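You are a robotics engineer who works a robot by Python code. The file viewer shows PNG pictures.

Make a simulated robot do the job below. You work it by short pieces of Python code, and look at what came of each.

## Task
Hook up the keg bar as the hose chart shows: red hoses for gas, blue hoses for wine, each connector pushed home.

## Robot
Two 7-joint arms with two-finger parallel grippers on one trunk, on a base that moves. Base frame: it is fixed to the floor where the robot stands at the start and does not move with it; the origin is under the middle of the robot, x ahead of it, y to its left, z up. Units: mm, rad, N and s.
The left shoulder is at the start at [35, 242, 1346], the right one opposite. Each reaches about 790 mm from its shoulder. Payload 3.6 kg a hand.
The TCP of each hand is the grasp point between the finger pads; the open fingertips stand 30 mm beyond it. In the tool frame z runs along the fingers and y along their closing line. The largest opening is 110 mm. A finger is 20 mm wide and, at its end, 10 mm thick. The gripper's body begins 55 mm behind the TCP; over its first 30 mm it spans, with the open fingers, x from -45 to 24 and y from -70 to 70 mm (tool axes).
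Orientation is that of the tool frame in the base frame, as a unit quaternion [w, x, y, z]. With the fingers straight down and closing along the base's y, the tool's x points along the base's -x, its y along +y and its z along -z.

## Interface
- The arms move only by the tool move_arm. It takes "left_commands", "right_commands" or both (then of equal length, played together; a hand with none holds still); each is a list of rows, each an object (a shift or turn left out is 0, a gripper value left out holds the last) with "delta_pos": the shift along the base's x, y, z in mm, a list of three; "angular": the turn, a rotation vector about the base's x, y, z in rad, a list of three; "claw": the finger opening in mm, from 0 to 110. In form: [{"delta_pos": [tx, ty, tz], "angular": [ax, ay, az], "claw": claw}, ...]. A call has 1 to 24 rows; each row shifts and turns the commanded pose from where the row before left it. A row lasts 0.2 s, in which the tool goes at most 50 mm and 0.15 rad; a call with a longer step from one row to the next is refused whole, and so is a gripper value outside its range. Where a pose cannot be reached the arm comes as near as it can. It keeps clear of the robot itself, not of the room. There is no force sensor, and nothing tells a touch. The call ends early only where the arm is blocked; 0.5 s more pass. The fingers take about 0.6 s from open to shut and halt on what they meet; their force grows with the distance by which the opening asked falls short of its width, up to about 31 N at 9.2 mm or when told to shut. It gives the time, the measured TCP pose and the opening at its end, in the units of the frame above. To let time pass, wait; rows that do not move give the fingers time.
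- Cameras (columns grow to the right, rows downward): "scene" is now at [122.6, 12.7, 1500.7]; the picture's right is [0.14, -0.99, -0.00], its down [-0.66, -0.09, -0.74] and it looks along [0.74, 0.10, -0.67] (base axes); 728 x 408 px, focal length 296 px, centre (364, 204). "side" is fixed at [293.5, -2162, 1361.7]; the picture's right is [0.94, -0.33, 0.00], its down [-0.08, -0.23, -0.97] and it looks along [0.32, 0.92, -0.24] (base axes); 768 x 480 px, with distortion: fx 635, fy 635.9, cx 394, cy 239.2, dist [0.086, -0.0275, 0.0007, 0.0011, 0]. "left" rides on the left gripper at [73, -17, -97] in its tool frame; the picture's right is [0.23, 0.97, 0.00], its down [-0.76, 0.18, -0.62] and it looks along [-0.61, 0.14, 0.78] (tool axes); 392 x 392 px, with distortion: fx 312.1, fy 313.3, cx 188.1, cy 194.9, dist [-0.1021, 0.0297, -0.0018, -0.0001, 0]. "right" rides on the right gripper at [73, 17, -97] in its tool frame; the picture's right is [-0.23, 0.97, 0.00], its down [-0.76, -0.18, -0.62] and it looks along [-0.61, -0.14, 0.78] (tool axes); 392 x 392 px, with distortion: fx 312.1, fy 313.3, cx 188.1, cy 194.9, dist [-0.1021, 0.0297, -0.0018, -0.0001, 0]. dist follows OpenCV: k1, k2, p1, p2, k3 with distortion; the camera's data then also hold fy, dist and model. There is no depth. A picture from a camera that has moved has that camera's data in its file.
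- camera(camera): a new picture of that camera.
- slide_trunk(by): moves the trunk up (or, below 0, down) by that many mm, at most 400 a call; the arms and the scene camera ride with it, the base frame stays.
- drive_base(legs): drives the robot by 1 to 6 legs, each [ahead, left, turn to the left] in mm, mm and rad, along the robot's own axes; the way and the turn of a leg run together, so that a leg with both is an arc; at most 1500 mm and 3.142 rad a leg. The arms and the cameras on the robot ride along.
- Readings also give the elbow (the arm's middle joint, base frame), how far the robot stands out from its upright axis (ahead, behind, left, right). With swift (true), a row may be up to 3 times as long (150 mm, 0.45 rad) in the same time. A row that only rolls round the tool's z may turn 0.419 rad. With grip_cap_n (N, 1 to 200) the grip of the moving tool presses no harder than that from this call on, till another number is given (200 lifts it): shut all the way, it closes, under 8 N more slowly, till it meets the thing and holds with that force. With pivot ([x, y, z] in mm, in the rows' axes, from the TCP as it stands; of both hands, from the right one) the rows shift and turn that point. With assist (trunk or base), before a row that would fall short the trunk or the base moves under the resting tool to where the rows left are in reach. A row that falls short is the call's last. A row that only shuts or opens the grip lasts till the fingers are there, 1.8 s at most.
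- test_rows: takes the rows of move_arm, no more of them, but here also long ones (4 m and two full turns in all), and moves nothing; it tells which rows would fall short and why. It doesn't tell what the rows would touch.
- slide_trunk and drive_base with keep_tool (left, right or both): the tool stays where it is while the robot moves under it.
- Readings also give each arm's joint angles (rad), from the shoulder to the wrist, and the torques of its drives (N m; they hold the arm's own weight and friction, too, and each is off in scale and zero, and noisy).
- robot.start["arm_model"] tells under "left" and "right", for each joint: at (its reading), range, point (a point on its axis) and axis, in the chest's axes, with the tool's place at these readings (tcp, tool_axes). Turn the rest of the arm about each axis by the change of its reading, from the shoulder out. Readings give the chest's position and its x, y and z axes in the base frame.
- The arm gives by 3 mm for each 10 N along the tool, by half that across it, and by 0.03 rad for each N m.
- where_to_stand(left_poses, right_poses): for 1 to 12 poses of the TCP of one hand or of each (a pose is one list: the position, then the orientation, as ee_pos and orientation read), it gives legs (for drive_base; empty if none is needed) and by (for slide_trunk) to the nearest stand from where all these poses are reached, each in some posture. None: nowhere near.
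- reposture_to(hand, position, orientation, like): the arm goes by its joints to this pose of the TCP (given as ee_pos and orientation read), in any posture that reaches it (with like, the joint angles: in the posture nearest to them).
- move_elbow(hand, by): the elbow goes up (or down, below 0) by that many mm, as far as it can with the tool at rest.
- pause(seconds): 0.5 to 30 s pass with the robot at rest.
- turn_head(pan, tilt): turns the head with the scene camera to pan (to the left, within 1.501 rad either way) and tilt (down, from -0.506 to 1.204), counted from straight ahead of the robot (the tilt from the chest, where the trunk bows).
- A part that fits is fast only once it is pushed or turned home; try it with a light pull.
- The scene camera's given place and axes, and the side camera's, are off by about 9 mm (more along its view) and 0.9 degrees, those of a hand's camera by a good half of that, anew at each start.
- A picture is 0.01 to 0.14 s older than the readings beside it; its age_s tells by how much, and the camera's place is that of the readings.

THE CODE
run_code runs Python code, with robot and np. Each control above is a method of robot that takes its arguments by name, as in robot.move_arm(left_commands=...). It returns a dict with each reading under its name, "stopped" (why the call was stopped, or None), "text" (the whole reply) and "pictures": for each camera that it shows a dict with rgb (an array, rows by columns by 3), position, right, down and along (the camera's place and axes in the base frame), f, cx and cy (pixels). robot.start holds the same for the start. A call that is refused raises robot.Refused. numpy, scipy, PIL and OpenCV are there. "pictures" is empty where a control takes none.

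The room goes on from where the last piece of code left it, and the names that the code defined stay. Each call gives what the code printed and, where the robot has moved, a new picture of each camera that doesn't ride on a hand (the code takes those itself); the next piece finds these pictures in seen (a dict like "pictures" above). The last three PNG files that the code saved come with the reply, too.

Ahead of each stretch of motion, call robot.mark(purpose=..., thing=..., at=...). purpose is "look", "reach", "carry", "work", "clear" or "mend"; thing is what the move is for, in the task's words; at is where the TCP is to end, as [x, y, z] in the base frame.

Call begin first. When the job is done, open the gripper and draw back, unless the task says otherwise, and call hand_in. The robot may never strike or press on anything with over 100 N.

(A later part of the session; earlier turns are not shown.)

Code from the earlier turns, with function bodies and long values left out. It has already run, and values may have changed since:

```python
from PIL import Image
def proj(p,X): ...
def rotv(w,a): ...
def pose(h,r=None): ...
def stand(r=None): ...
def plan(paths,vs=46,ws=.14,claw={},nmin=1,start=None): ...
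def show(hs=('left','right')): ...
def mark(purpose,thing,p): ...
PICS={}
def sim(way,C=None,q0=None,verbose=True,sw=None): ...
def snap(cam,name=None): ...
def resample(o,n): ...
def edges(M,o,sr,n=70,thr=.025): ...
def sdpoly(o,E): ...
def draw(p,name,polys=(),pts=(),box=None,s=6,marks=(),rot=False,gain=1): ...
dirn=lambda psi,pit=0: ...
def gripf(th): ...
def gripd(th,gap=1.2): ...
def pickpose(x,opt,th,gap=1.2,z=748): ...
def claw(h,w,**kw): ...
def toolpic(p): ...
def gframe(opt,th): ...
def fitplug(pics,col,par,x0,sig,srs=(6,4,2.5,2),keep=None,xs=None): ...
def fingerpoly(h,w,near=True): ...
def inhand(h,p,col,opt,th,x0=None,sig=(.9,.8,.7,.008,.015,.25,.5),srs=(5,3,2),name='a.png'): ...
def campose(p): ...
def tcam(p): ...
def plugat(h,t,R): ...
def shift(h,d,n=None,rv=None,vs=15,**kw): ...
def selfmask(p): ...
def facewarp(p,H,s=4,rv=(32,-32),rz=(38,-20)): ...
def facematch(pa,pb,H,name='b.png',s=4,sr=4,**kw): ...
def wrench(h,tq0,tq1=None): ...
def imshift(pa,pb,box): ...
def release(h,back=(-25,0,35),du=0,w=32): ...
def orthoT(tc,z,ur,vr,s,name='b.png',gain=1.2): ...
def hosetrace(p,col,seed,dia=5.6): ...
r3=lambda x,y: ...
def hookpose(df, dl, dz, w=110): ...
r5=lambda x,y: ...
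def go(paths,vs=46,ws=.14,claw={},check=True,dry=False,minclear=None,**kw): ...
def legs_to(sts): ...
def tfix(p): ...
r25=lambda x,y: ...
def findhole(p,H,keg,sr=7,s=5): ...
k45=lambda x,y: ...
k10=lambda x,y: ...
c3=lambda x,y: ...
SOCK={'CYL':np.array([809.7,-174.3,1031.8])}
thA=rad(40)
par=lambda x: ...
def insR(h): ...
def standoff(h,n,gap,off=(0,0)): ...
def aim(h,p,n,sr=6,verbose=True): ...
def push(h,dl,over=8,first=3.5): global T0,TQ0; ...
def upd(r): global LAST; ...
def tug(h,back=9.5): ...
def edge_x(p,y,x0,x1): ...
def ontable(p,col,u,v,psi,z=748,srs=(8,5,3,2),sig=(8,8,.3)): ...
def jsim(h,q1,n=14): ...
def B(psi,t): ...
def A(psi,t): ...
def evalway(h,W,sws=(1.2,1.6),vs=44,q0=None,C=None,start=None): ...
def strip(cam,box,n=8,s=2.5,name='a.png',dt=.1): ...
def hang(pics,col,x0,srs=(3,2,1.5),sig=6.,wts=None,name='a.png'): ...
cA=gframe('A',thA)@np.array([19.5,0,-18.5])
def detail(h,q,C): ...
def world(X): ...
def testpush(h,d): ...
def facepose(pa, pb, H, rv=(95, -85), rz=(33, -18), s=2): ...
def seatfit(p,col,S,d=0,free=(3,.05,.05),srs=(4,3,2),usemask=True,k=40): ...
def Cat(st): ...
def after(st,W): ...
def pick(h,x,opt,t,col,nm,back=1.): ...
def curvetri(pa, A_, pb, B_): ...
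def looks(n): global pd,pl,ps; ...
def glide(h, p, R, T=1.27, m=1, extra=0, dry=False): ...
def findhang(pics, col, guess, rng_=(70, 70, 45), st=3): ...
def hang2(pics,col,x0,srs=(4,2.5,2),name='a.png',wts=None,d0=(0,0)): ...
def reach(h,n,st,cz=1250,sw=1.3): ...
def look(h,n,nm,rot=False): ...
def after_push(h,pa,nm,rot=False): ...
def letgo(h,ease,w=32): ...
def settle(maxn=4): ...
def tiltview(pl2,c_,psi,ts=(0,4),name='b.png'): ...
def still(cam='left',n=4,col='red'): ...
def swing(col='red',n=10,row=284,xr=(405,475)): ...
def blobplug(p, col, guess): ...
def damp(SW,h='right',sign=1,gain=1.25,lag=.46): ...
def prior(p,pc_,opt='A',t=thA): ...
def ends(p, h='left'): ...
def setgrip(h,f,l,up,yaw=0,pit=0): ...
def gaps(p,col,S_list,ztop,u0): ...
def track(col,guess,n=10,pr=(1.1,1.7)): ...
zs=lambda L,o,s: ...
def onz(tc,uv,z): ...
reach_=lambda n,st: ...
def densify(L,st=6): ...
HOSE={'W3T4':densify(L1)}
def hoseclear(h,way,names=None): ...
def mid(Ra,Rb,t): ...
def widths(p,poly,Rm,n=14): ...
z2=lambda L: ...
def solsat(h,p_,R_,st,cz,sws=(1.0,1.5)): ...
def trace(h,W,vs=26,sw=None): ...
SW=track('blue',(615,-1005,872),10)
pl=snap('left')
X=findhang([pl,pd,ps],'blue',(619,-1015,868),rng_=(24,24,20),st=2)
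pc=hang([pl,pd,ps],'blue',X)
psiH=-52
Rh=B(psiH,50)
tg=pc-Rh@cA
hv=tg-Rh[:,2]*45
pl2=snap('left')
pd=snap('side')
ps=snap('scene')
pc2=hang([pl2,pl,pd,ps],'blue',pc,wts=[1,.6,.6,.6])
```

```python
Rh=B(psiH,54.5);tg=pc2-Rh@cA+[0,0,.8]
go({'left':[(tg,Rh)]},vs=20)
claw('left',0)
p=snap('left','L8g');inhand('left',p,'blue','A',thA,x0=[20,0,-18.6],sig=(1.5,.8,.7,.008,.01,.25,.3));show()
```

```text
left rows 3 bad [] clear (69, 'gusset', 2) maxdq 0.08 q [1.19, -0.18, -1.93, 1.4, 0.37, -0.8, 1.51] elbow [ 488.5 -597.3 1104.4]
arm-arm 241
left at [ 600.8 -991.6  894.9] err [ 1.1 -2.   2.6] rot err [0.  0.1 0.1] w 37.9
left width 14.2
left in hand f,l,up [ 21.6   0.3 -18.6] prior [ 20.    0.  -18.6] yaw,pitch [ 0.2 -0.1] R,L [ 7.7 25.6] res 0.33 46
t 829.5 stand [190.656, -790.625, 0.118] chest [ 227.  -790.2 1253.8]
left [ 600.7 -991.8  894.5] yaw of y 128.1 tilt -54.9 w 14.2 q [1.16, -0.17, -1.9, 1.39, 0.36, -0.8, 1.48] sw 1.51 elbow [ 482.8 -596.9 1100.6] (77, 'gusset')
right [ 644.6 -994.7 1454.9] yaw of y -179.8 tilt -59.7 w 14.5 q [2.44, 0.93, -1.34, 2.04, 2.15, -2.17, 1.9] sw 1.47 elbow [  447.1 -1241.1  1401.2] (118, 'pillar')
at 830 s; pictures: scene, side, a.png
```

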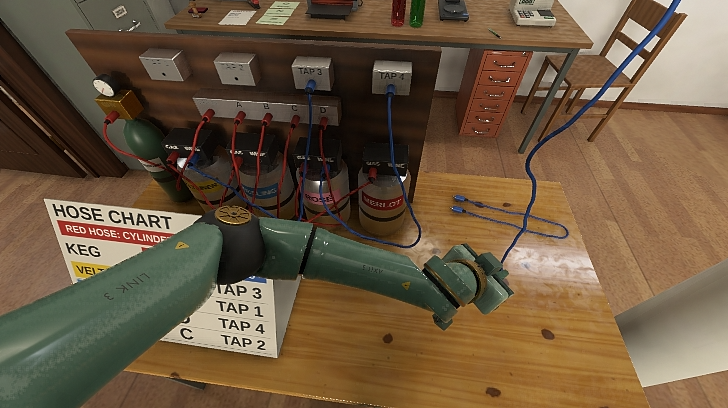

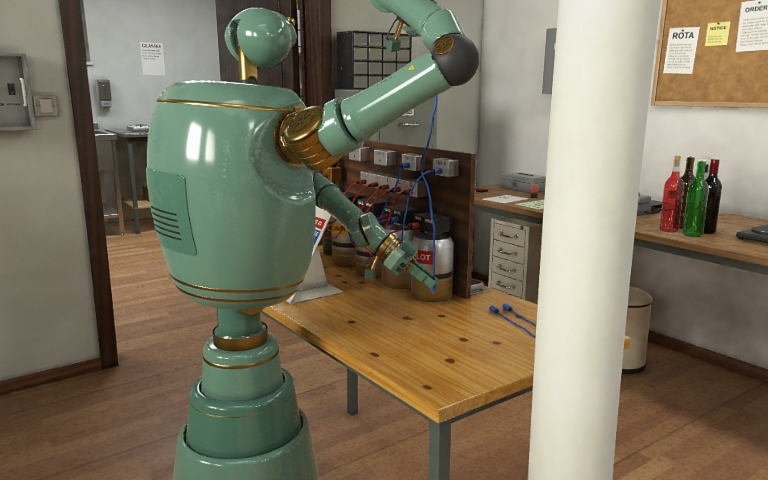

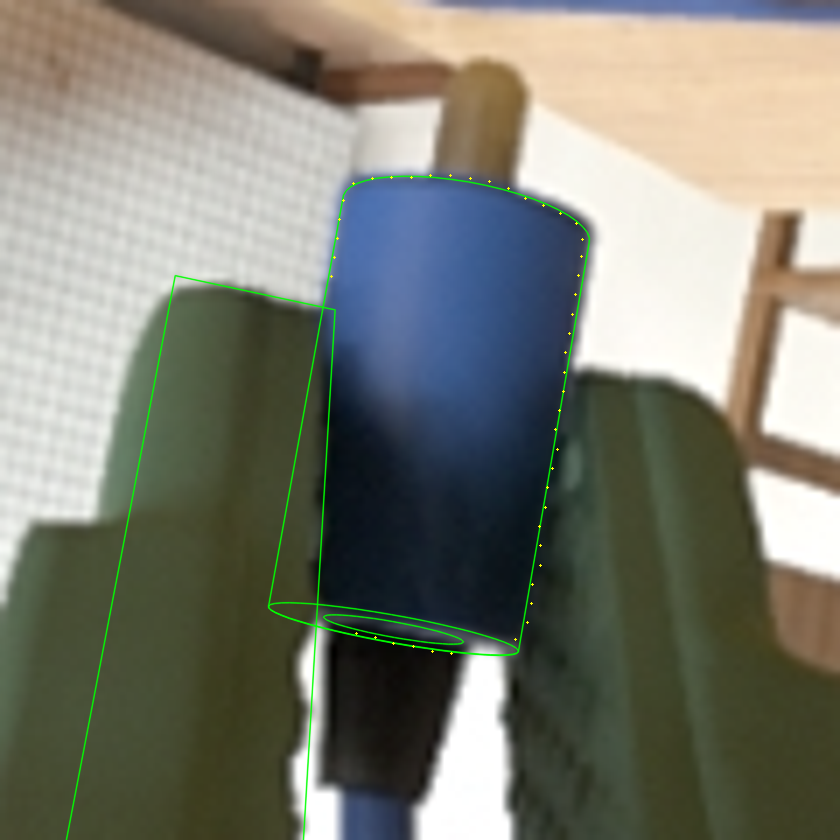

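```python
setgrip('left',21.6,.2,-18.6,0,0)
def before(st,p_,R_):
    # pose now that becomes (p_,R_) once the base stands at st
    s0=stand();Q=rotv([0,0,1],s0[2]-st[2]);return Q@(np.array(p_,float)-[st[0],st[1],0])+[s0[0],s0[1],0],Q@R_
RL=insR('left');RR=insR('right');p0,R0=pose('left')
for st in([190,-400,0],[190,-440,0],[190,-480,0]):
    reach('left','T1',st,1252,1.7);reach('right','W2',st,1252,1.6)
stH=[192,-440,0];eL=before(stH,(685,-315,1245),RL);eR=before(stH,(690,-625,1275),RR);print(eL[0],eR[0])
W={'left':[((585,-965,950),mid(R0,eL[1],.03)),((585,-915,1050),mid(R0,eL[1],.25)),((620,-790,1165),mid(R0,eL[1],.6)),eL],
   'right':[((665,-990,1440),B(2,55)),eR]}
cmd,way=plan(W);print(hoseclear('left',way['left'])['W3T4']);go(W,dry=True)
```

```text
left T1 [190, -400, 0] [([1.75, 0.44, -1.66, 1.73, 1.49, -1.61, -1.29], (94, 'taps')), ([1.74, 0.38, -1.67, 1.53, 1.47, -1.51, -1.44], (57, 'taps'))]
right W2 [190, -400, 0] [([1.44, 0.49, -1.69, 1.82, 1.31, -1.58, 1.93], (13, 'chart')), ([1.44, 0.44, -1.67, 1.63, 1.32, -1.49, 1.77], (44, 'chart'))]
left T1 [190, -440, 0] [([1.77, 0.56, -1.68, 1.79, 1.47, -1.56, -1.35], (94, 'taps')), ([1.76, 0.49, -1.68, 1.6, 1.47, -1.46, -1.5], (57, 'taps'))]
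right W2 [190, -440, 0] [([1.45, 0.37, -1.7, 1.74, 1.33, -1.61, 1.98], (13, 'chart')), ([1.45, 0.32, -1.68, 1.56, 1.34, -1.52, 1.82], (44, 'chart'))]
left T1 [190, -480, 0] [([1.79, 0.67, -1.71, 1.84, 1.47, -1.5, -1.43], (94, 'taps')), ([1.77, 0.6, -1.7, 1.64, 1.46, -1.41, -1.57], (57, 'taps'))]
right W2 [190, -480, 0] [([1.45, 0.24, -1.7, 1.65, 1.36, -1.63, 2.02], (13, 'chart')), ([1.45, 0.2, -1.68, 1.46, 1.35, -1.53, 1.85], (44, 'chart'))]
[ 665.5 -608.5 1245. ] [ 707.  -915.7 1275. ]
(39, 1, [595.0, -883.0, 957.0], np.float64(10.0))
left rows 20 bad [] clear (69, 'gusset', 1) maxdq 0.19 q [1.84, 0.62, -1.29, 2.04, 1.91, -2.13, -1.08] elbow [ 460.8 -358.7 1306.7]
right rows 20 bad [] clear (115, 'pillar', 7) maxdq 0.04 q [1.95, 0.73, -1.3, 1.89, 2.18, -2.15, 1.88] elbow [  536.2 -1183.5  1329.5]
arm-arm 115
at 830 s; pictures: scene, side
```

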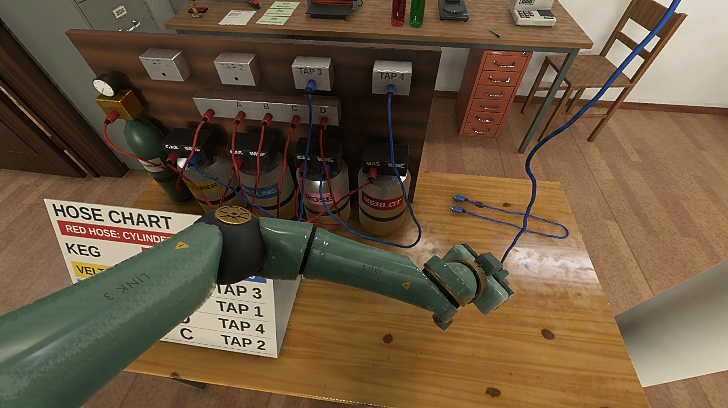

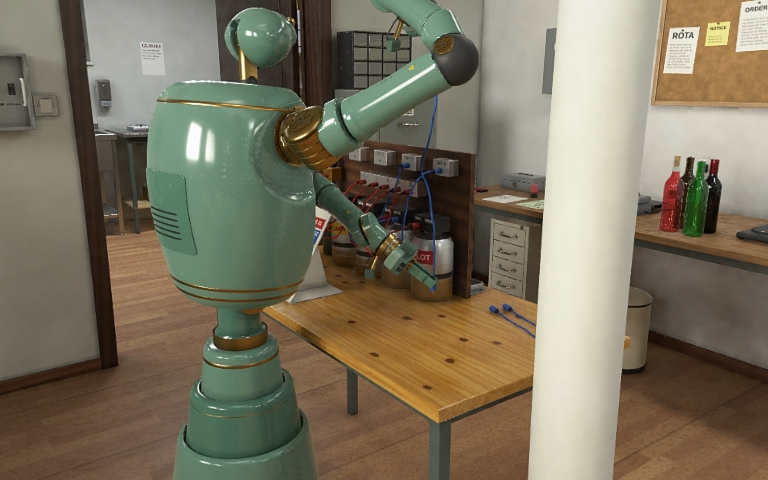

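```python
ps=snap('scene','S8h');m=proj(tfix(ps),SOCK['W2']);o_=(int(m[0]-70),int(m[1]-60));draw(ps,'a.png',marks=[m],box=(*o_,o_[0]+150,o_[1]+115),s=9,gain=1.5)
L7k=PICS['L7k'];draw(L7k,'b.png',marks=[proj(tcam(L7k),SOCK['W2'])],box=(150,0,392,280),s=4,gain=1.3)
pd=snap('side','D8h');md=proj(tfix(pd),SOCK['W2']);od=(int(md[0]-45),int(md[1]-40));draw(pd,'c.png',marks=[md],box=(*od,od[0]+90,od[1]+80),s=12,gain=1.4);print(o_,od)
```

```text
(189, 100) (323, 170)
at 830 s; pictures: a.png, b.png, c.png
```

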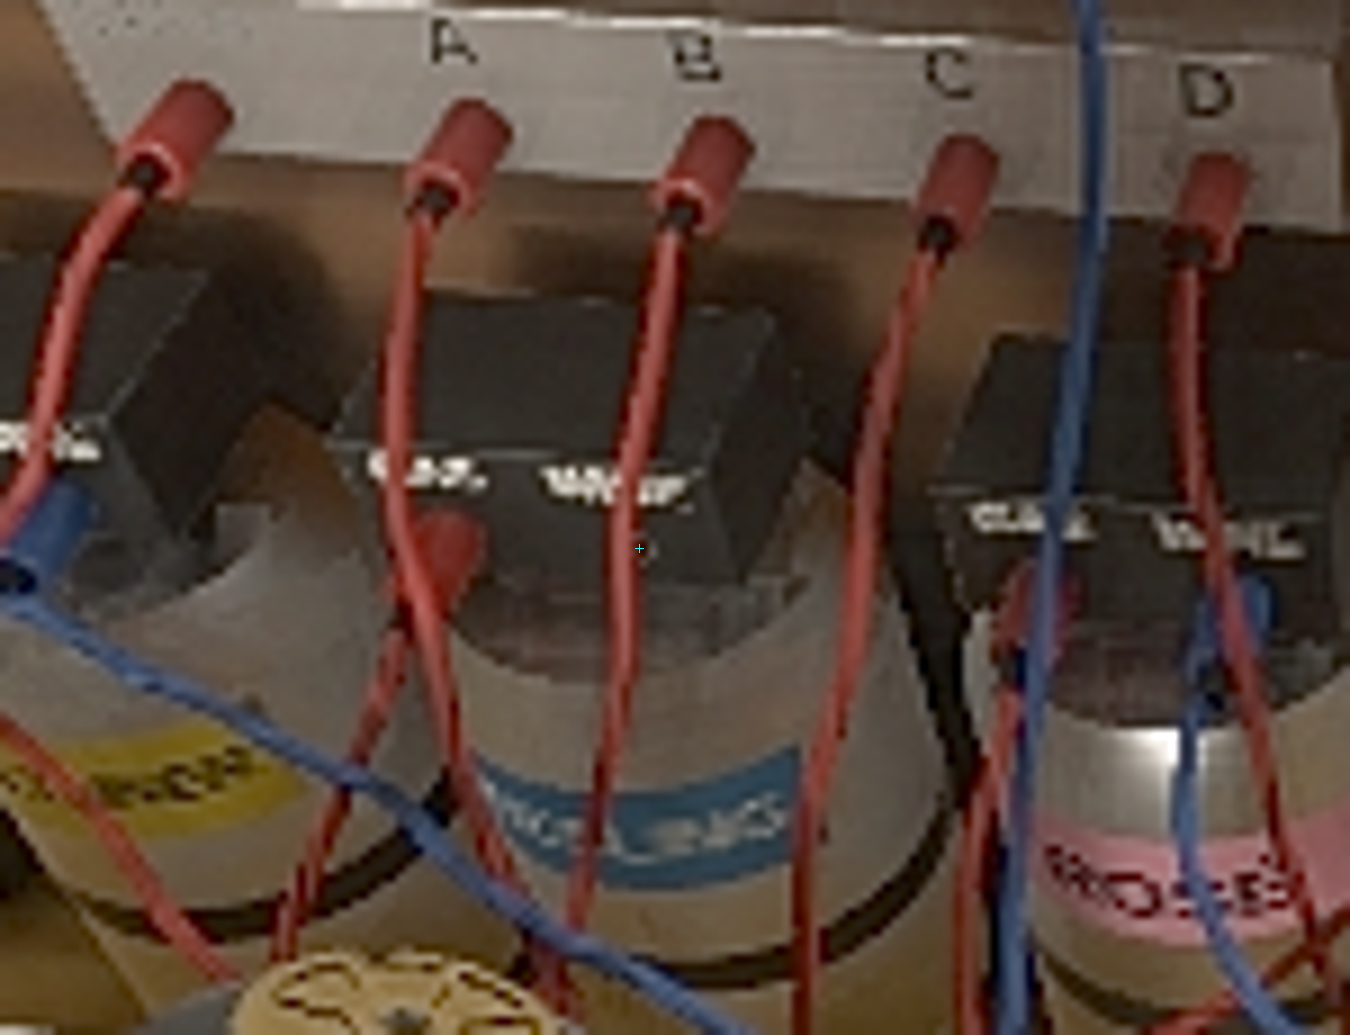

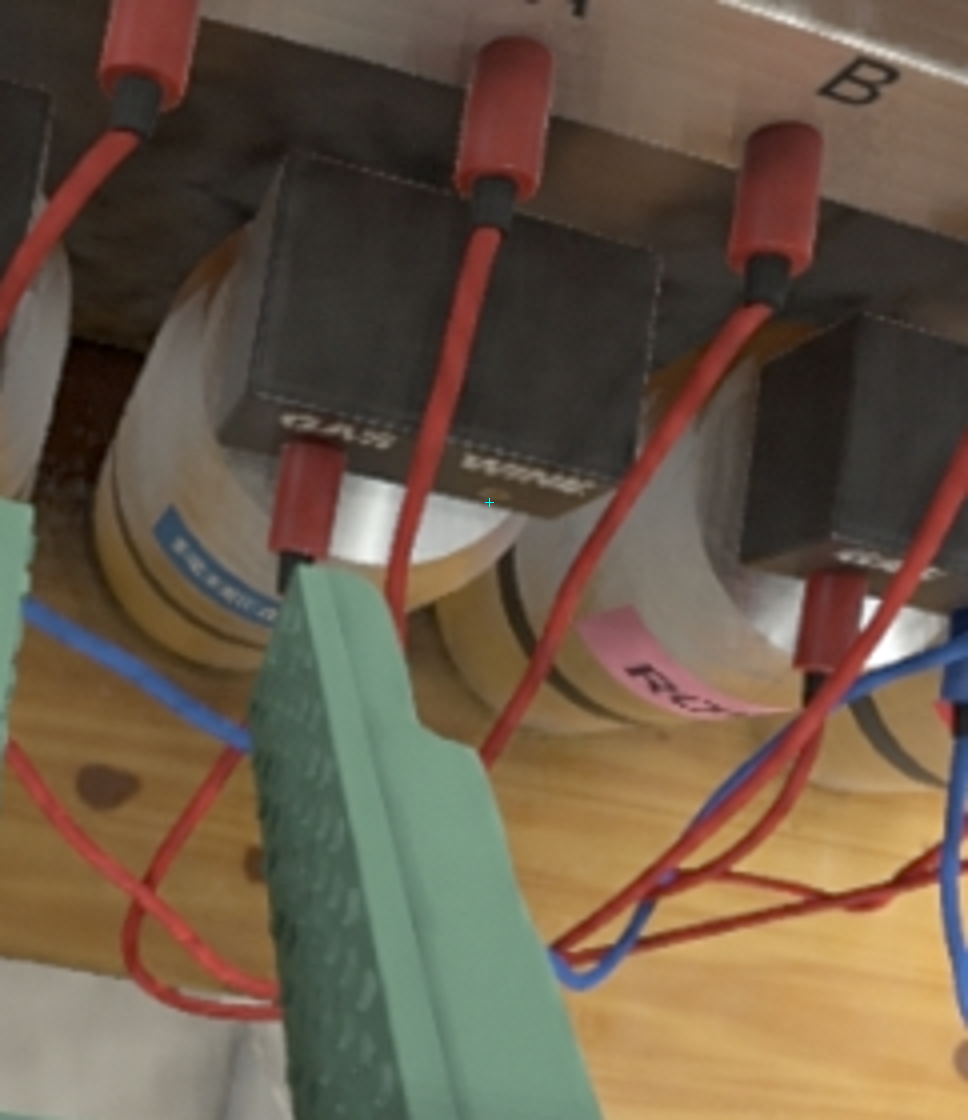

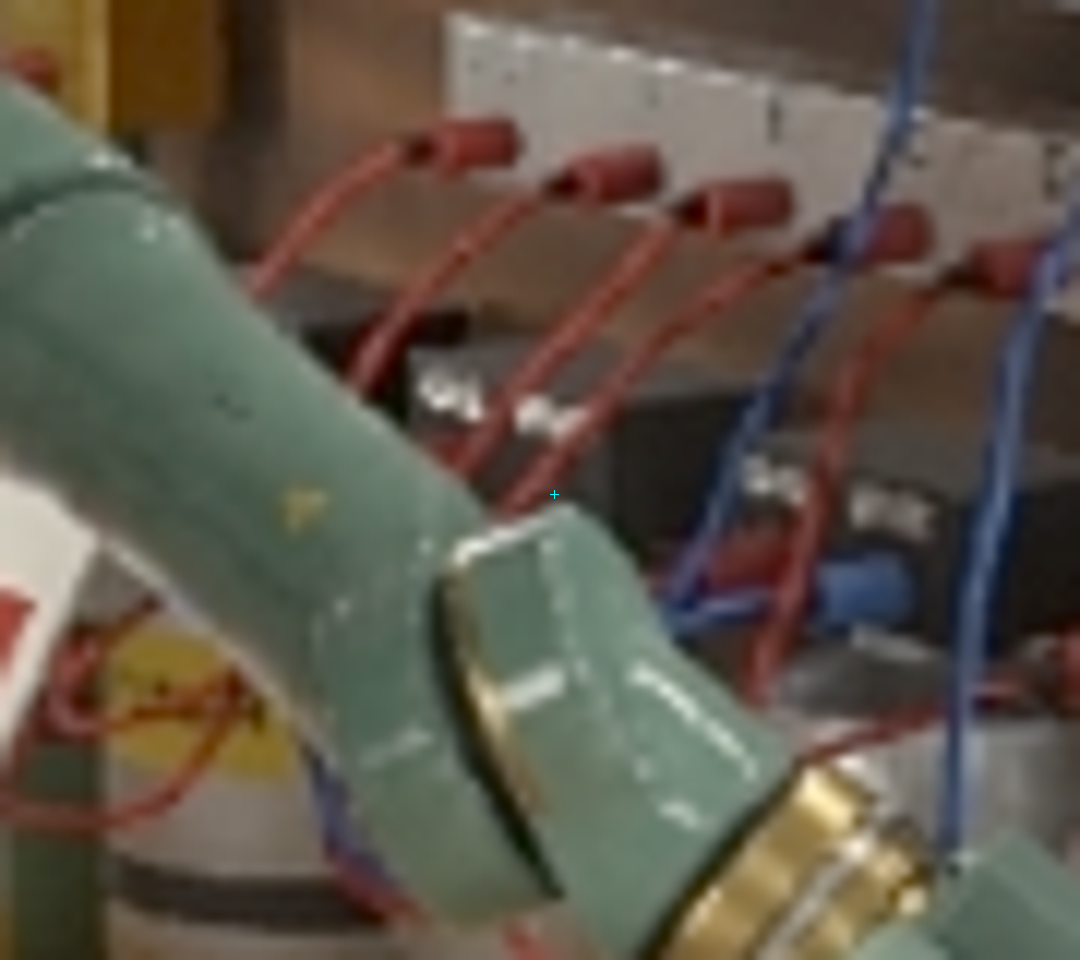

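```python
zl=lambda L:zs(L,(150,0),4)
hA=curvetri(ps,zs([(420,230),(402,330),(396,440),(405,550),(430,640),(455,750)],o_,9),L7k,zl([(488,232),(455,360),(425,470),(400,570),(398,640),(400,700)]));print()
hB=curvetri(ps,zs([(672,245),(650,370),(628,470),(620,580),(620,680),(603,800)],o_,9),L7k,zl([(762,308),(700,385),(640,480),(585,565),(540,665),(485,760),(440,840)]));print()
hC=curvetri(ps,zs([(885,400),(868,520),(852,640),(815,780),(802,900),(800,1020)],o_,9),L7k,zl([(1010,350),(965,450),(915,570),(860,655),(790,750),(700,840),(620,900),(560,950)]));print()
hT=curvetri(ps,zs([(1085,330),(1060,490),(1040,650),(1020,850),(1012,1020)],o_,9),L7k,zl([(1100,600),(968,645),(860,690),(780,745),(715,805),(670,870),(620,945),(580,982)]))
for k,v_ in dict(A=hA,B=hB,C=hC).items(): HOSE[k]=densify(v_)
```

```text
[ 795.7 -453.6 1033.5] px 0.1
[ 773.4 -454.6 1022.3] px 0.0
[ 752.3 -456.7 1007.8] px 0.0
[ 732.  -461.9  993.1] px 0.1
[ 717.1 -469.4  980.1] px 0.1
[ 708.8 -469.1  952.3] px 15.3

[ 798.6 -512.6 1032.3] px 0.0
[ 778.7 -508.5 1011.7] px 0.2
[ 760.6 -505.4  996.8] px 0.1
[ 741.7 -505.3  979.7] px 0.2
[ 725.7 -506.1  963. ] px 0.2
[ 704.  -504.5  944.9] px 0.0

[ 765.4 -570.2 1019.7] px 0.2
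[ 743.2 -569.4 1003.6] px 0.2
[ 723.1 -567.8  985.6] px 0.2
[ 699.7 -561.4  963.8] px 0.0
[ 683.8 -557.7  940. ] px 0.0
[ 668.1 -556.2  915. ] px 0.1

[ 775.4 -616.1 1035.5] px 19.1
[ 758.7 -609.4 1003.1] px 0.1
[ 746.2 -601.5  963.7] px 0.2
[ 719.7 -596.3  921.7] px 0.1
[ 690.8 -596.7  891.8] px 0.0
at 830 s; pictures: none, as the robot has not moved
```

```python
pL,_=standoff('left','T1',18)
mark('carry','third blue hose to TAP 1 and RIESLING keg WINE',pL)
go(W,check=False);show()
ps=snap('scene');pd=snap('side');draw(ps,'a.png',box=(200,0,560,260),s=3.5,gain=1.2);draw(pd,'b.png',box=(320,90,480,260),s=6,gain=1.3);
```

```text
left at [ 664.1 -606.3 1242.4] err [-1.4  2.2 -2.6] rot err [ 0.2 -0.2 -0.1] w 14.1
right at [ 708.4 -916.7 1273.4] err [ 1.4 -1.  -1.6] rot err [-0.2 -0.5 -0.2] w 14.5
t 834.2 stand [190.626, -790.72, 0.118] chest [ 225.2 -789.6 1255.9]
left [ 664.1 -606.3 1242.4] yaw of y 6.6 tilt 40.2 w 14.1 q [2.43, 0.59, -1.99, 2.05, 1.84, -1.43, -1.26] sw 2.10 elbow [ 403.7 -375.8 1438.1] (238, 'taps')
right [ 708.4 -916.7 1273.4] yaw of y -173.4 tilt -30.4 w 14.5 q [2.08, 0.75, -1.48, 1.9, 2.14, -1.97, 1.79] sw 1.60 elbow [  521.6 -1190.2  1355.8] (134, 'pillar')
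at 835 s; pictures: scene, side, a.png, b.png
```

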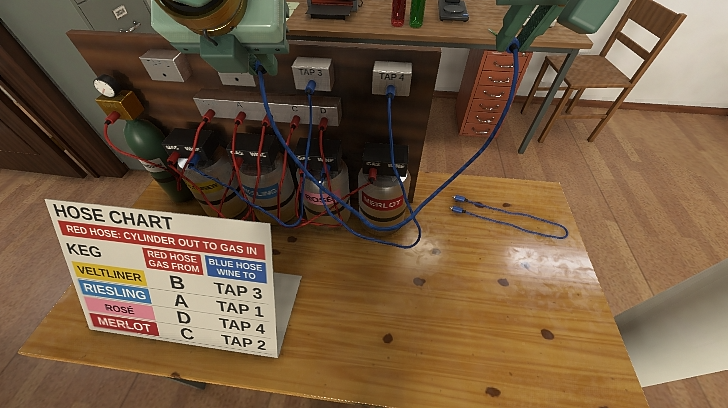

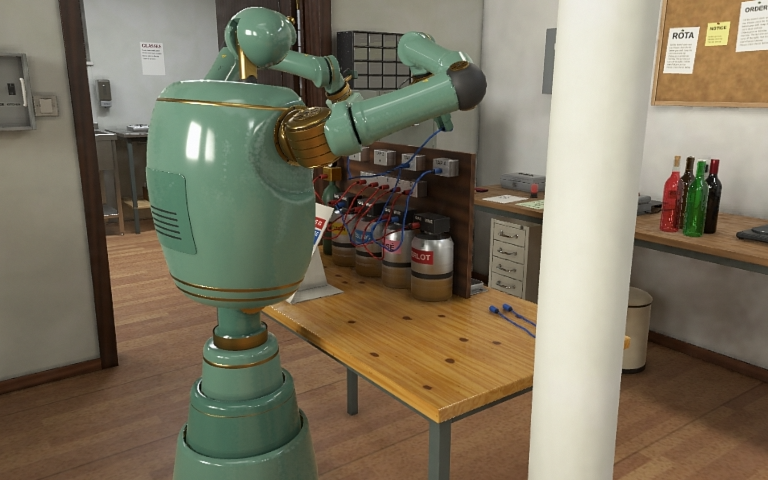

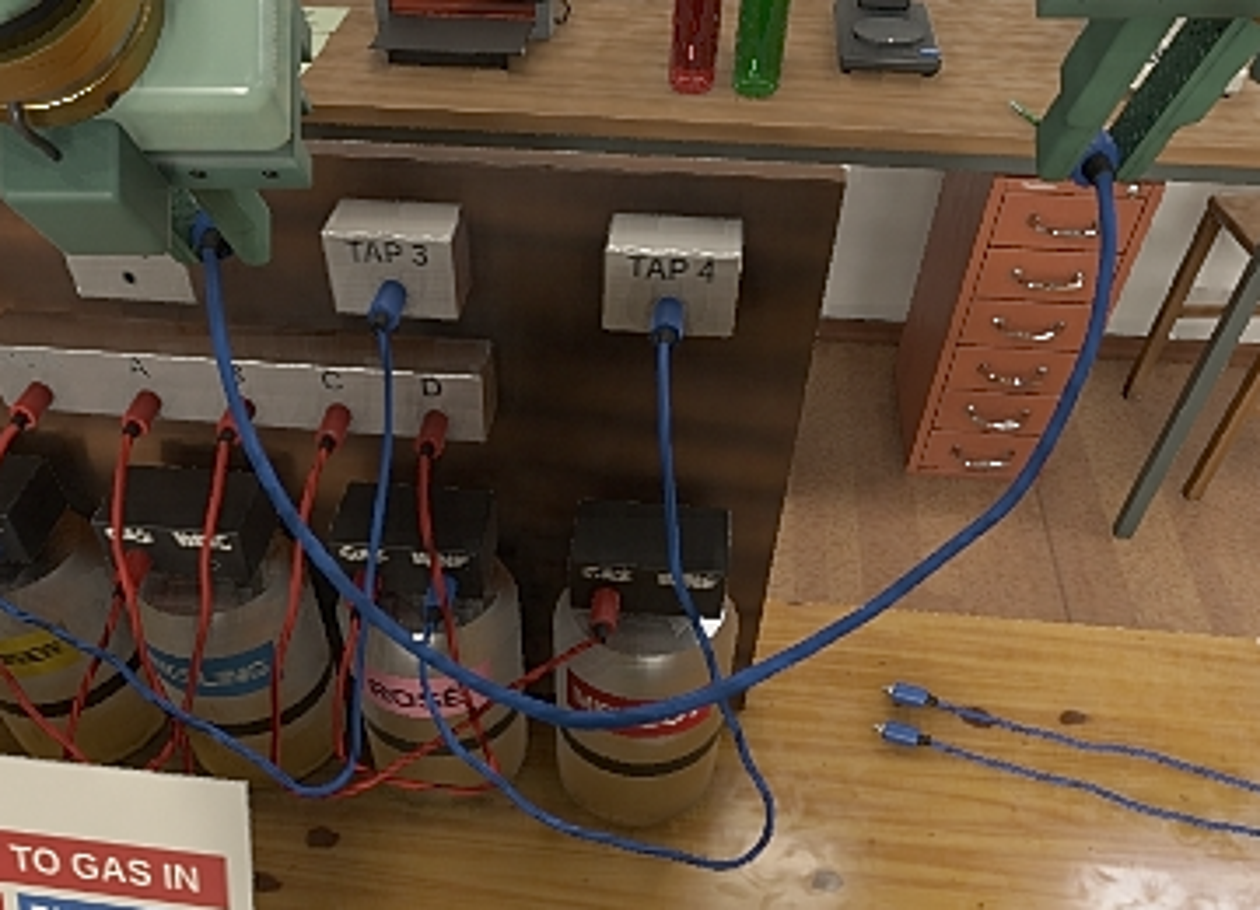

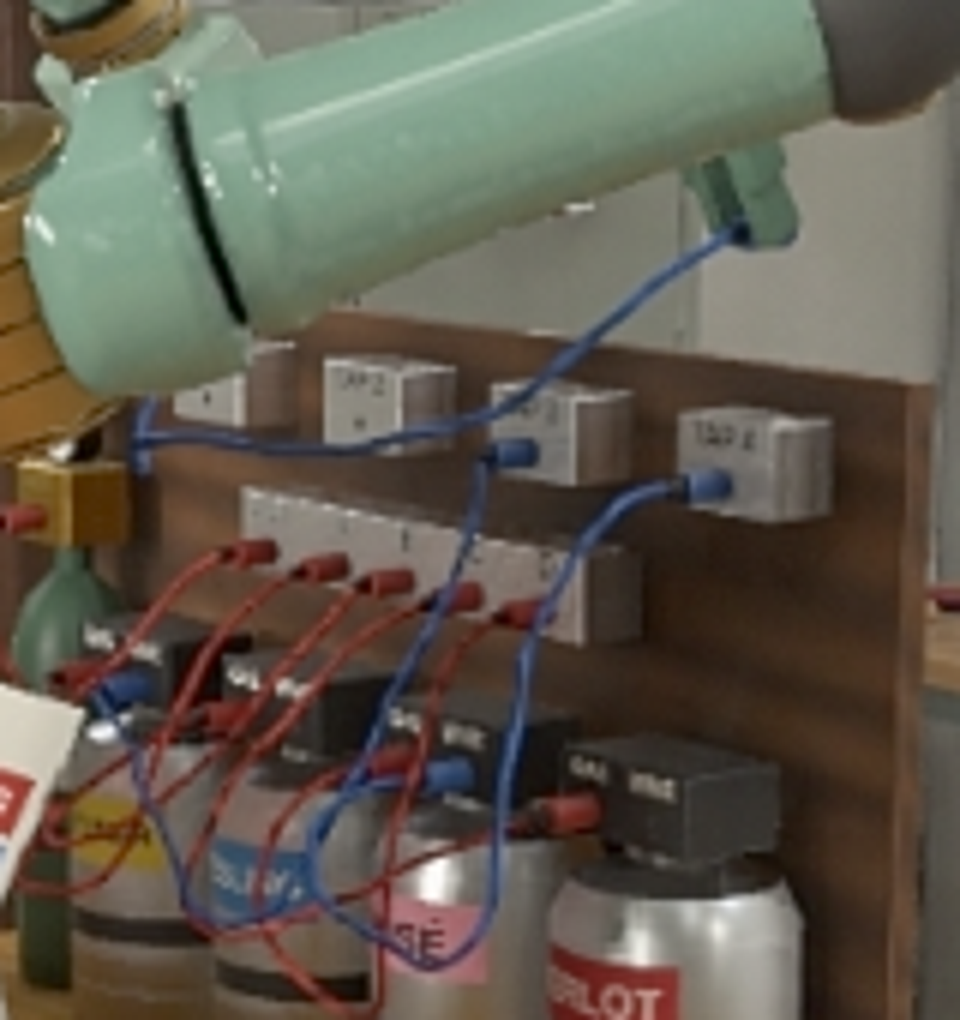

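```python
r=upd(robot.drive_base(legs=legs_to([stH])));print(r['stopped']);show()
ps=snap('scene','S8i');pl=snap('left','L8i');pr=snap('right','R8i')
RL=insR('left');RR=insR('right');pL,_=standoff('left','T1',18);pR,_=standoff('right','W2',26,(7,-1));print(pL,pR)
W={'left':[(pL+[-50,0,45],RL),(pL+[-12,0,4],RL),(pL,RL)],
   'right':[((712,-540,1170),RR),(pR+[6,0,85],RR),(pR+[3,0,35],RR),(pR,RR)]}
cmd,way=plan(W,vs=28);print(hoseclear('right',way['right']));go(W,vs=28,dry=True)
draw(ps,'a.png',box=(200,60,480,260),s=4.5,gain=1.3);
```

```text
None
t 838.5 stand [192.648, -439.71, -0.001] chest [ 227.1 -440.9 1256.8]
left [ 686.3 -314.3 1243.2] yaw of y -0.5 tilt 40.1 w 14.1 q [2.43, 0.59, -1.99, 2.05, 1.85, -1.43, -1.26] sw 2.10 elbow [ 455.9  -49.4 1435.6] (226, 'taps')
right [ 691.5 -627.  1272.8] yaw of y 179.5 tilt -30.3 w 14.5 q [2.08, 0.75, -1.48, 1.9, 2.14, -1.97, 1.79] sw 1.60 elbow [ 472.3 -878.7 1355.3] (236, 'taps')
[ 782.6 -318.  1133.8] [ 718.6 -484.9  982. ]
{'W3T4': (123, 14, [698.0, -545.0, 1045.0], np.float64(10.0)), 'IN': (86, 14, [698.0, -425.0, 1045.0], np.float64(10.0)), 'G1B': (17, 14, [674.0, -425.0, 1031.0], np.float64(10.0)), 'A': (47, 14, [716.0, -460.0, 1056.0], np.float64(10.0)), 'B': (61, 14, [716.0, -510.0, 1056.0], np.float64(10.0)), 'C': (53, 14, [698.0, -545.0, 1045.0], np.float64(10.0))}
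left rows 14 bad [] clear (83, 'taps', 14) maxdq 0.04 q [2.12, 0.46, -2.1, 1.74, 1.52, -1.18, -1.36] elbow [ 515.2  -84.6 1369.8]
right rows 14 bad [] clear (14, 'chart', 14) maxdq 0.07 q [1.47, 0.34, -1.68, 1.7, 1.32, -1.62, 1.97] elbow [ 543.6 -759.1 1193.9]
arm-arm 48
at 838 s; pictures: scene, side, a.png
```

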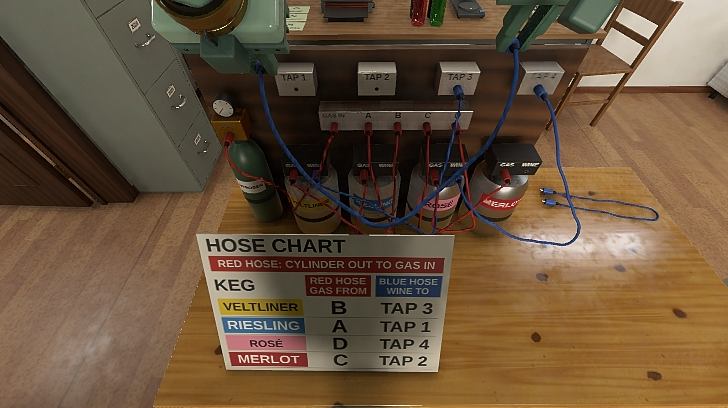

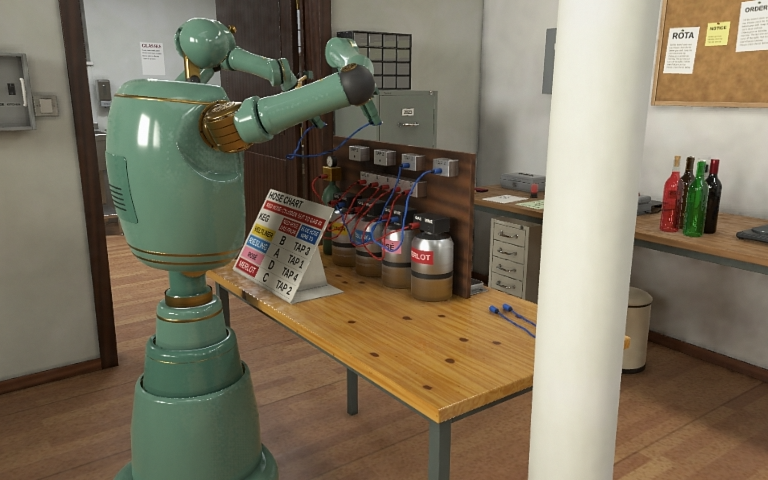

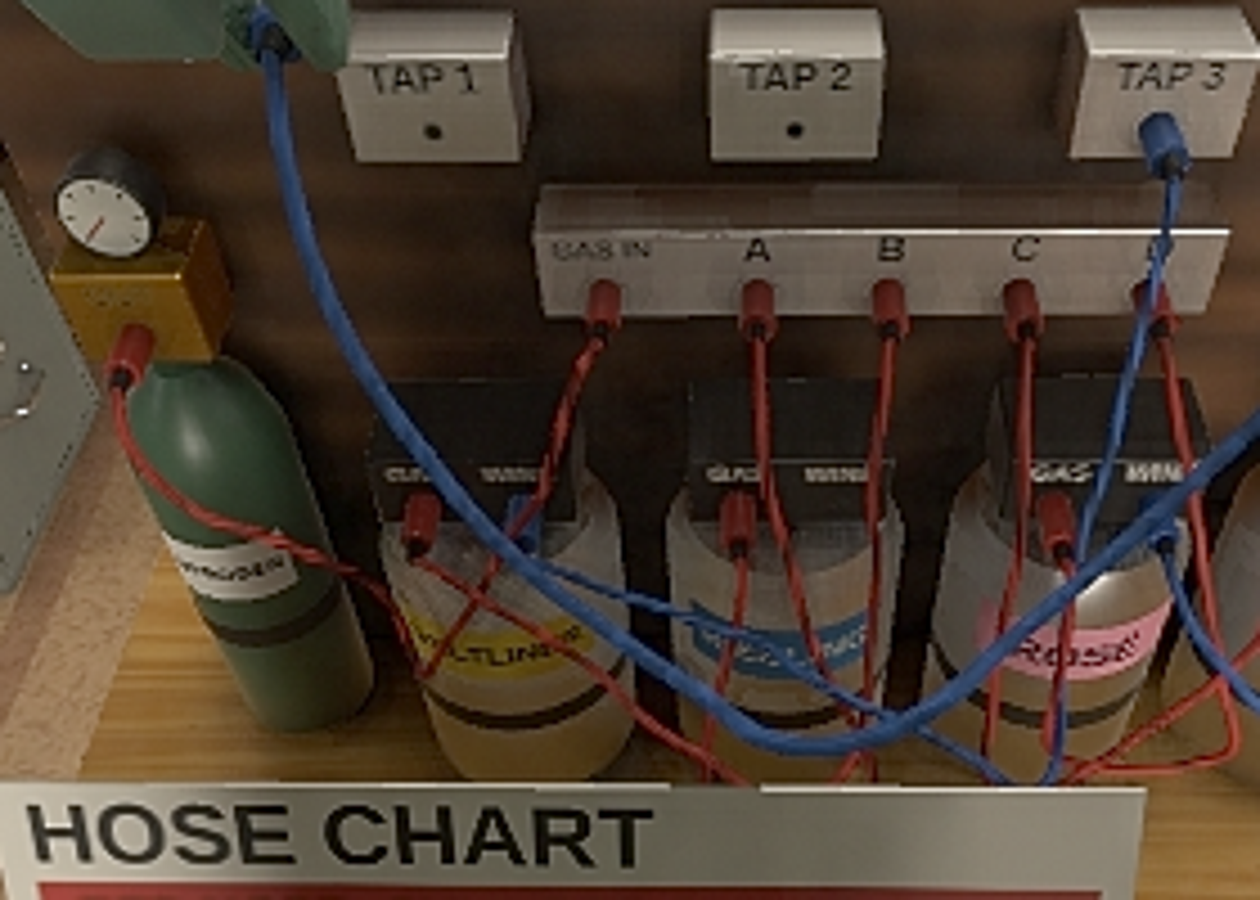

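```python
W={'left':[(pL+[-50,0,45],RL),(pL+[-12,0,4],RL),(pL,RL)],'right':[((725,-580,1190),RR)]}
go(W,vs=30)
p,H,dl=look('left','T1','L8j');testpush('left',dl[0]+10);show()
```

```text
left rows 6 bad [] clear (83, 'taps', 6) maxdq 0.08 q [2.12, 0.46, -2.1, 1.74, 1.52, -1.18, -1.36] elbow [ 515.2  -84.6 1369.8]
right rows 6 bad [] clear (148, 'taps', 6) maxdq 0.05 q [1.86, 0.62, -1.5, 1.84, 1.87, -1.85, 1.81] elbow [ 511.3 -840.3 1309.9]
arm-arm 133
left at [ 782.2 -319.6 1133. ] err [-0.4 -1.6 -0.8] rot err [0.3 0.2 0.2] w 14.1
right at [ 725.  -580.9 1191.8] err [ 0.  -0.9  1.8] rot err [ 0.2 -0.3 -0.1] w 14.5
T1 hole [ 835.3 -319.  1115.3] map [ 835.  -317.8 1115.2] score 0.97 plug face [ 816.6 -320.5 1114.5] dir [1.0, 0.002, -0.003] delta [18.8  1.5  0.8]
every row is in reach
t 840.1 stand [192.652, -440.026, -0.001] chest [ 228.2 -442.1 1251.7]
left [ 782.2 -319.6 1133. ] yaw of y 0.2 tilt 39.8 w 14.1 q [2.08, 0.48, -2.03, 1.75, 1.52, -1.25, -1.36] sw 2.04 elbow [ 519.5  -80.9 1355.4] (83, 'taps')
right [ 725.  -580.9 1191.8] yaw of y 179.9 tilt -30.3 w 14.5 q [1.88, 0.62, -1.51, 1.85, 1.88, -1.84, 1.81] sw 1.61 elbow [ 509.4 -843.2 1311.2] (150, 'taps')
at 840 s; pictures: scene, side, a.png
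```

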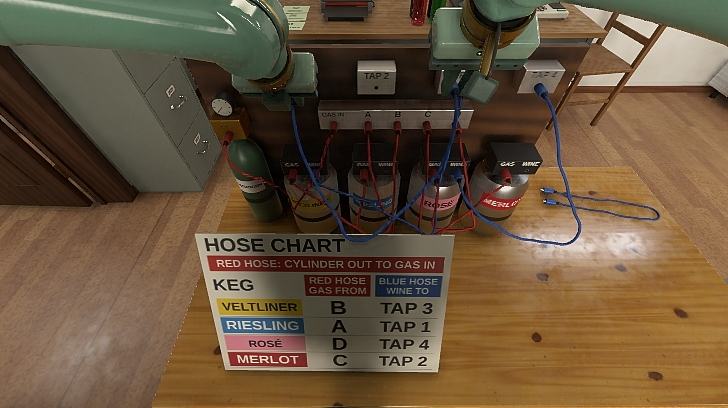

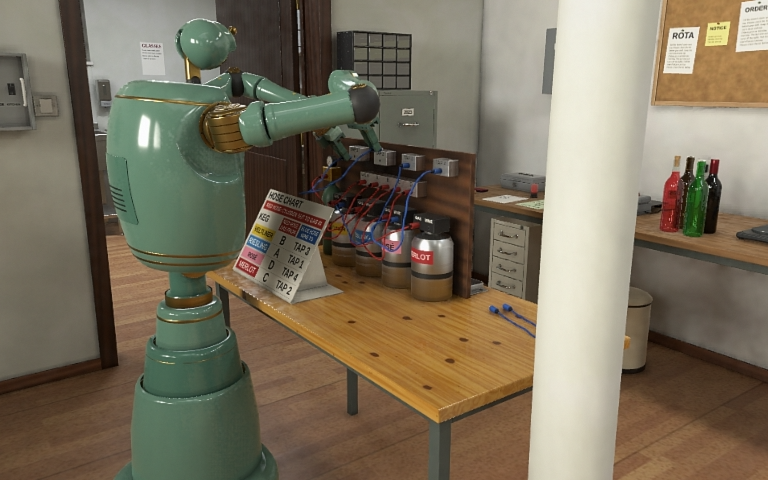

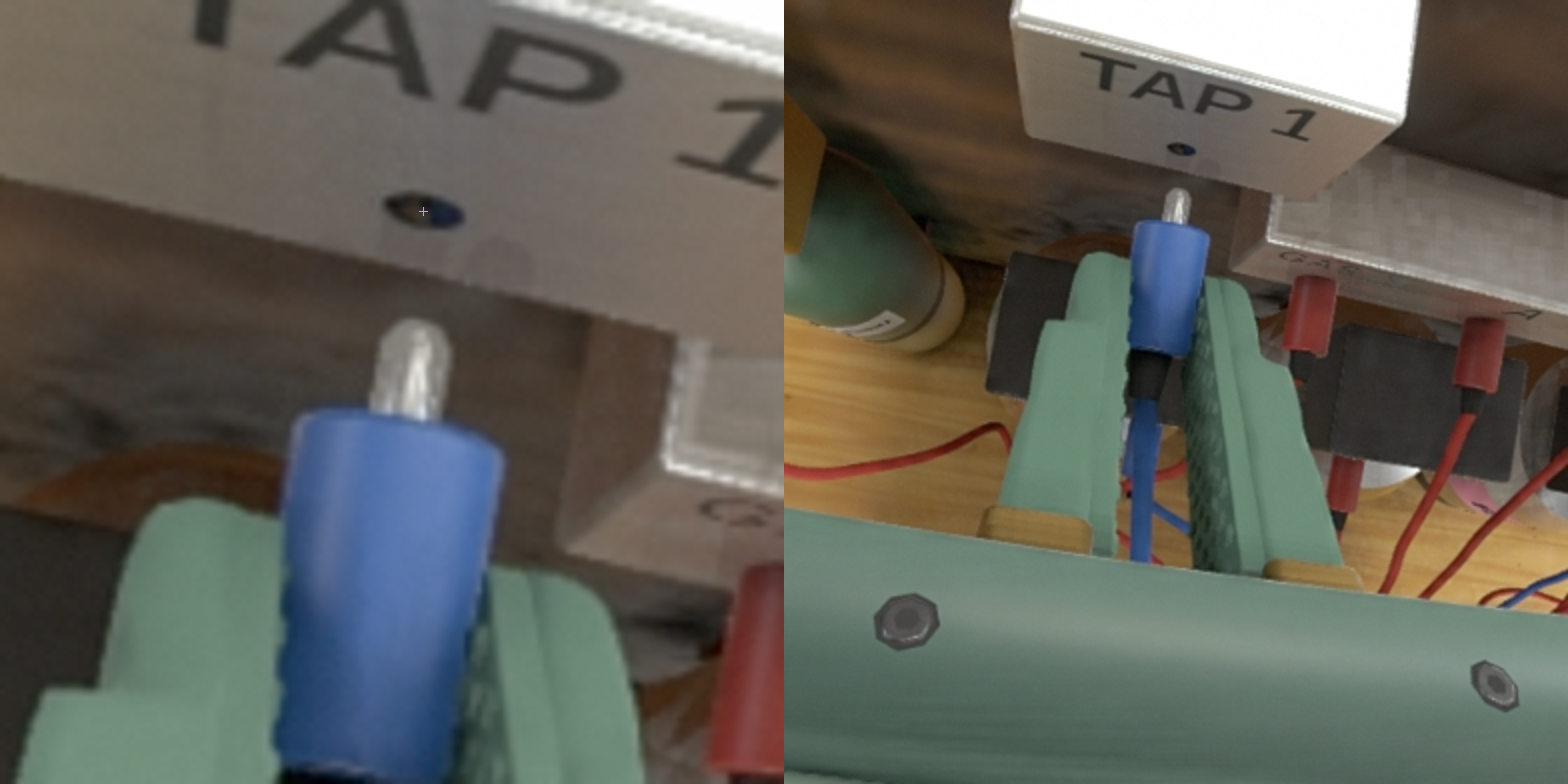

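```python
mark('work','blue hose connector into TAP 1',pose('left')[0]+dl)
push('left',[dl[0],dl[1],dl[2]-.2],over=10.5,first=4.5)
pb=after_push('left',p,'L8k');show()
```

```text
left asked 29.3 moved [18.2  2.3  0.5] force [19.2  1.   2.1] w 14.1
face [ 834.7 -318.3 1114.6] plug shift in grip [-0.03, 1.0, 0.7]
t 841.9 stand [192.431, -440.061, -0.001] chest [ 224.1 -441.4 1251.7]
left [ 800.4 -317.3 1133.5] yaw of y -0.3 tilt 38.7 w 14.1 q [2.05, 0.45, -2.01, 1.63, 1.57, -1.23, -1.48] sw 2.02 elbow [ 522.8  -88.5 1345.4] (67, 'taps')
right [ 721.2 -580.5 1192.9] yaw of y 179.9 tilt -30.4 w 14.5 q [1.88, 0.62, -1.51, 1.85, 1.88, -1.84, 1.81] sw 1.61 elbow [ 510.  -841.4 1311.5] (154, 'taps')
at 842 s; pictures: scene, side, a.png
```

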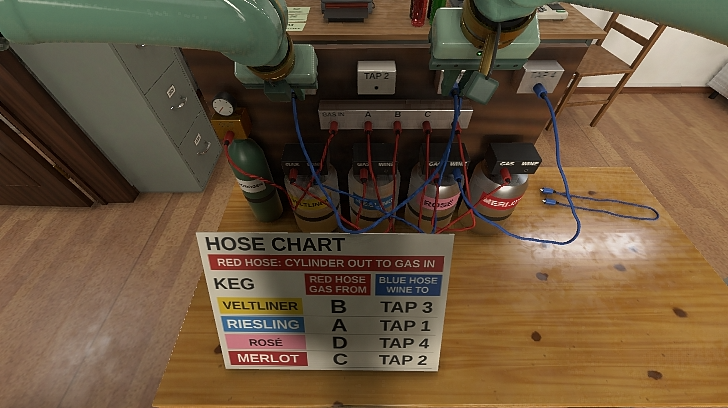

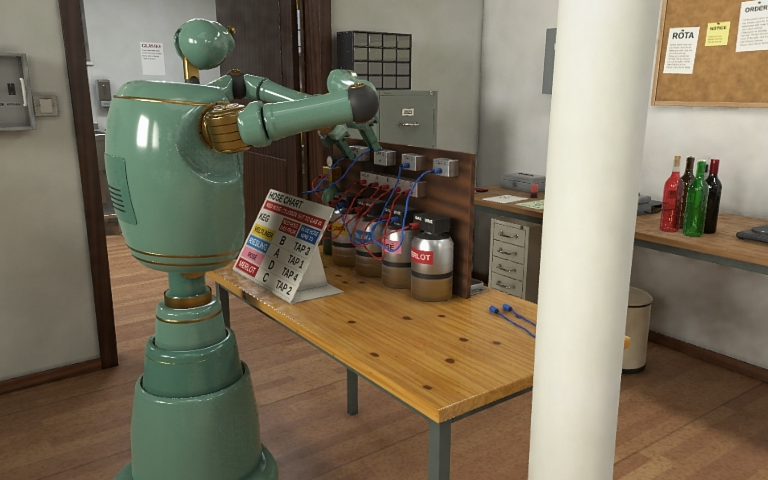

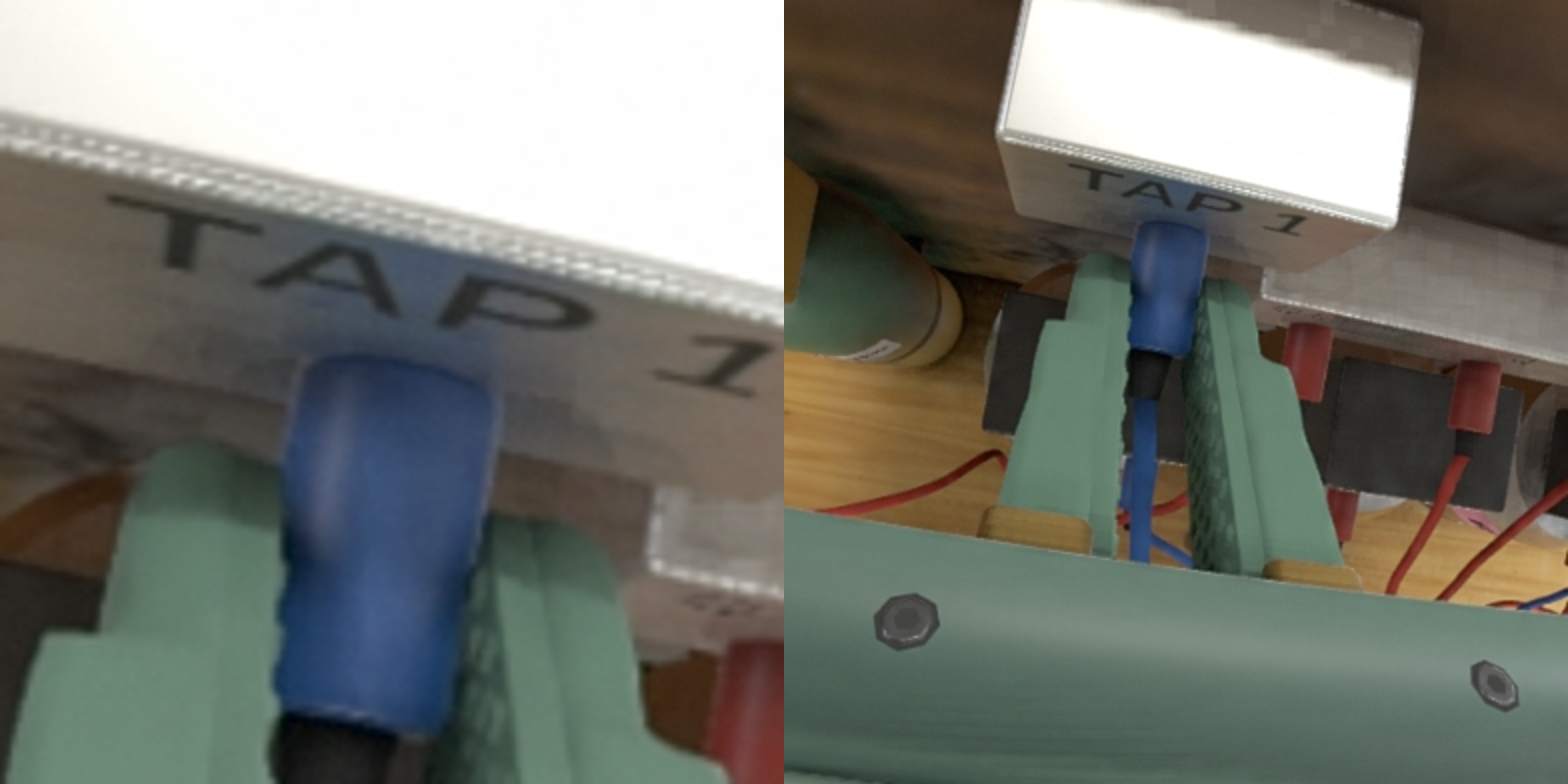

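```python
mark('clear','blue hose connector in TAP 1',(735,-285,1220))
letgo('left',10,w=32)
p=snap('left','L8l');r=seatfit(p,'blue',SOCK['T1'],free=(3,1.5,.05));print(r[:2]);Image.fromarray(r[2]).save('c.png')
p0=pose('left')[0];RL0=A(0,40)
pR,_=standoff('right','W2',26,(7,-1))
W={'left':[(p0+[-28,0,36],RL0),((735,-285,1220),RL0)],
   'right':[((727,-530,1140),RR),(pR+[6,-2,80],RR),(pR+[3,0,35],RR),(pR,RR)]}
mark('carry','blue hose connector to RIESLING keg WINE',pR)
go(W,vs=26)
pa=snap('right','R8j');H,dl,m,sc=aim('right',pa,'W2');draw(pa,'a.png',marks=[m],s=2.5,gain=1.6,rot=True)
pl=snap('left','L8m');draw(pl,'b.png',marks=[proj(tcam(pl),SOCK['W2'])],s=2.6,gain=1.3);show()
```

```text
left open 32.2 [ 802.9 -317.2 1133.8]
(array([ 1. , -1.3,  0. ]), 0.5267725231902738)
left rows 11 bad [] clear (65, 'taps', 0) maxdq 0.03 q [2.32, 0.64, -2.01, 1.93, 1.75, -1.36, -1.41] elbow [ 468.4  -37.1 1403.5]
right rows 11 bad [] clear (14, 'chart', 11) maxdq 0.06 q [1.49, 0.34, -1.69, 1.71, 1.34, -1.62, 1.98] elbow [ 546.9 -760.  1194. ]
arm-arm 66
left at [ 733.6 -283.5 1219.5] err [-1.4  1.5 -0.5] rot err [ 0.1 -0.   0. ] w 32.2
right at [ 716.9 -484.8  980.4] err [-1.8  0.1 -1.6] rot err [ 0.1 -0.2  0.2] w 14.5
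W2 hole [ 775.  -491.9  959.2] map [ 774.5 -492.   958.4] score 0.89 plug face [ 746.5 -484.   956.5] dir [1.0, 0.003, 0.002] delta [28.5 -8.   2.8]
t 845.9 stand [192.652, -440.026, -0.001] chest [ 228.6 -440.6 1248.8]
left [ 733.6 -283.5 1219.5] yaw of y 0.0 tilt 40.0 w 32.2 q [2.33, 0.64, -2.0, 1.93, 1.76, -1.37, -1.41] sw 2.01 elbow [ 465.7  -33.9 1403.6] (174, 'taps')
right [ 716.9 -484.8  980.4] yaw of y -179.8 tilt -30.2 w 14.5 q [1.51, 0.34, -1.7, 1.73, 1.34, -1.62, 1.99] sw 1.63 elbow [ 545.8 -757.2 1193.1] (12, 'chart')
at 846 s; pictures: scene, side, c.png, a.png, b.png
```

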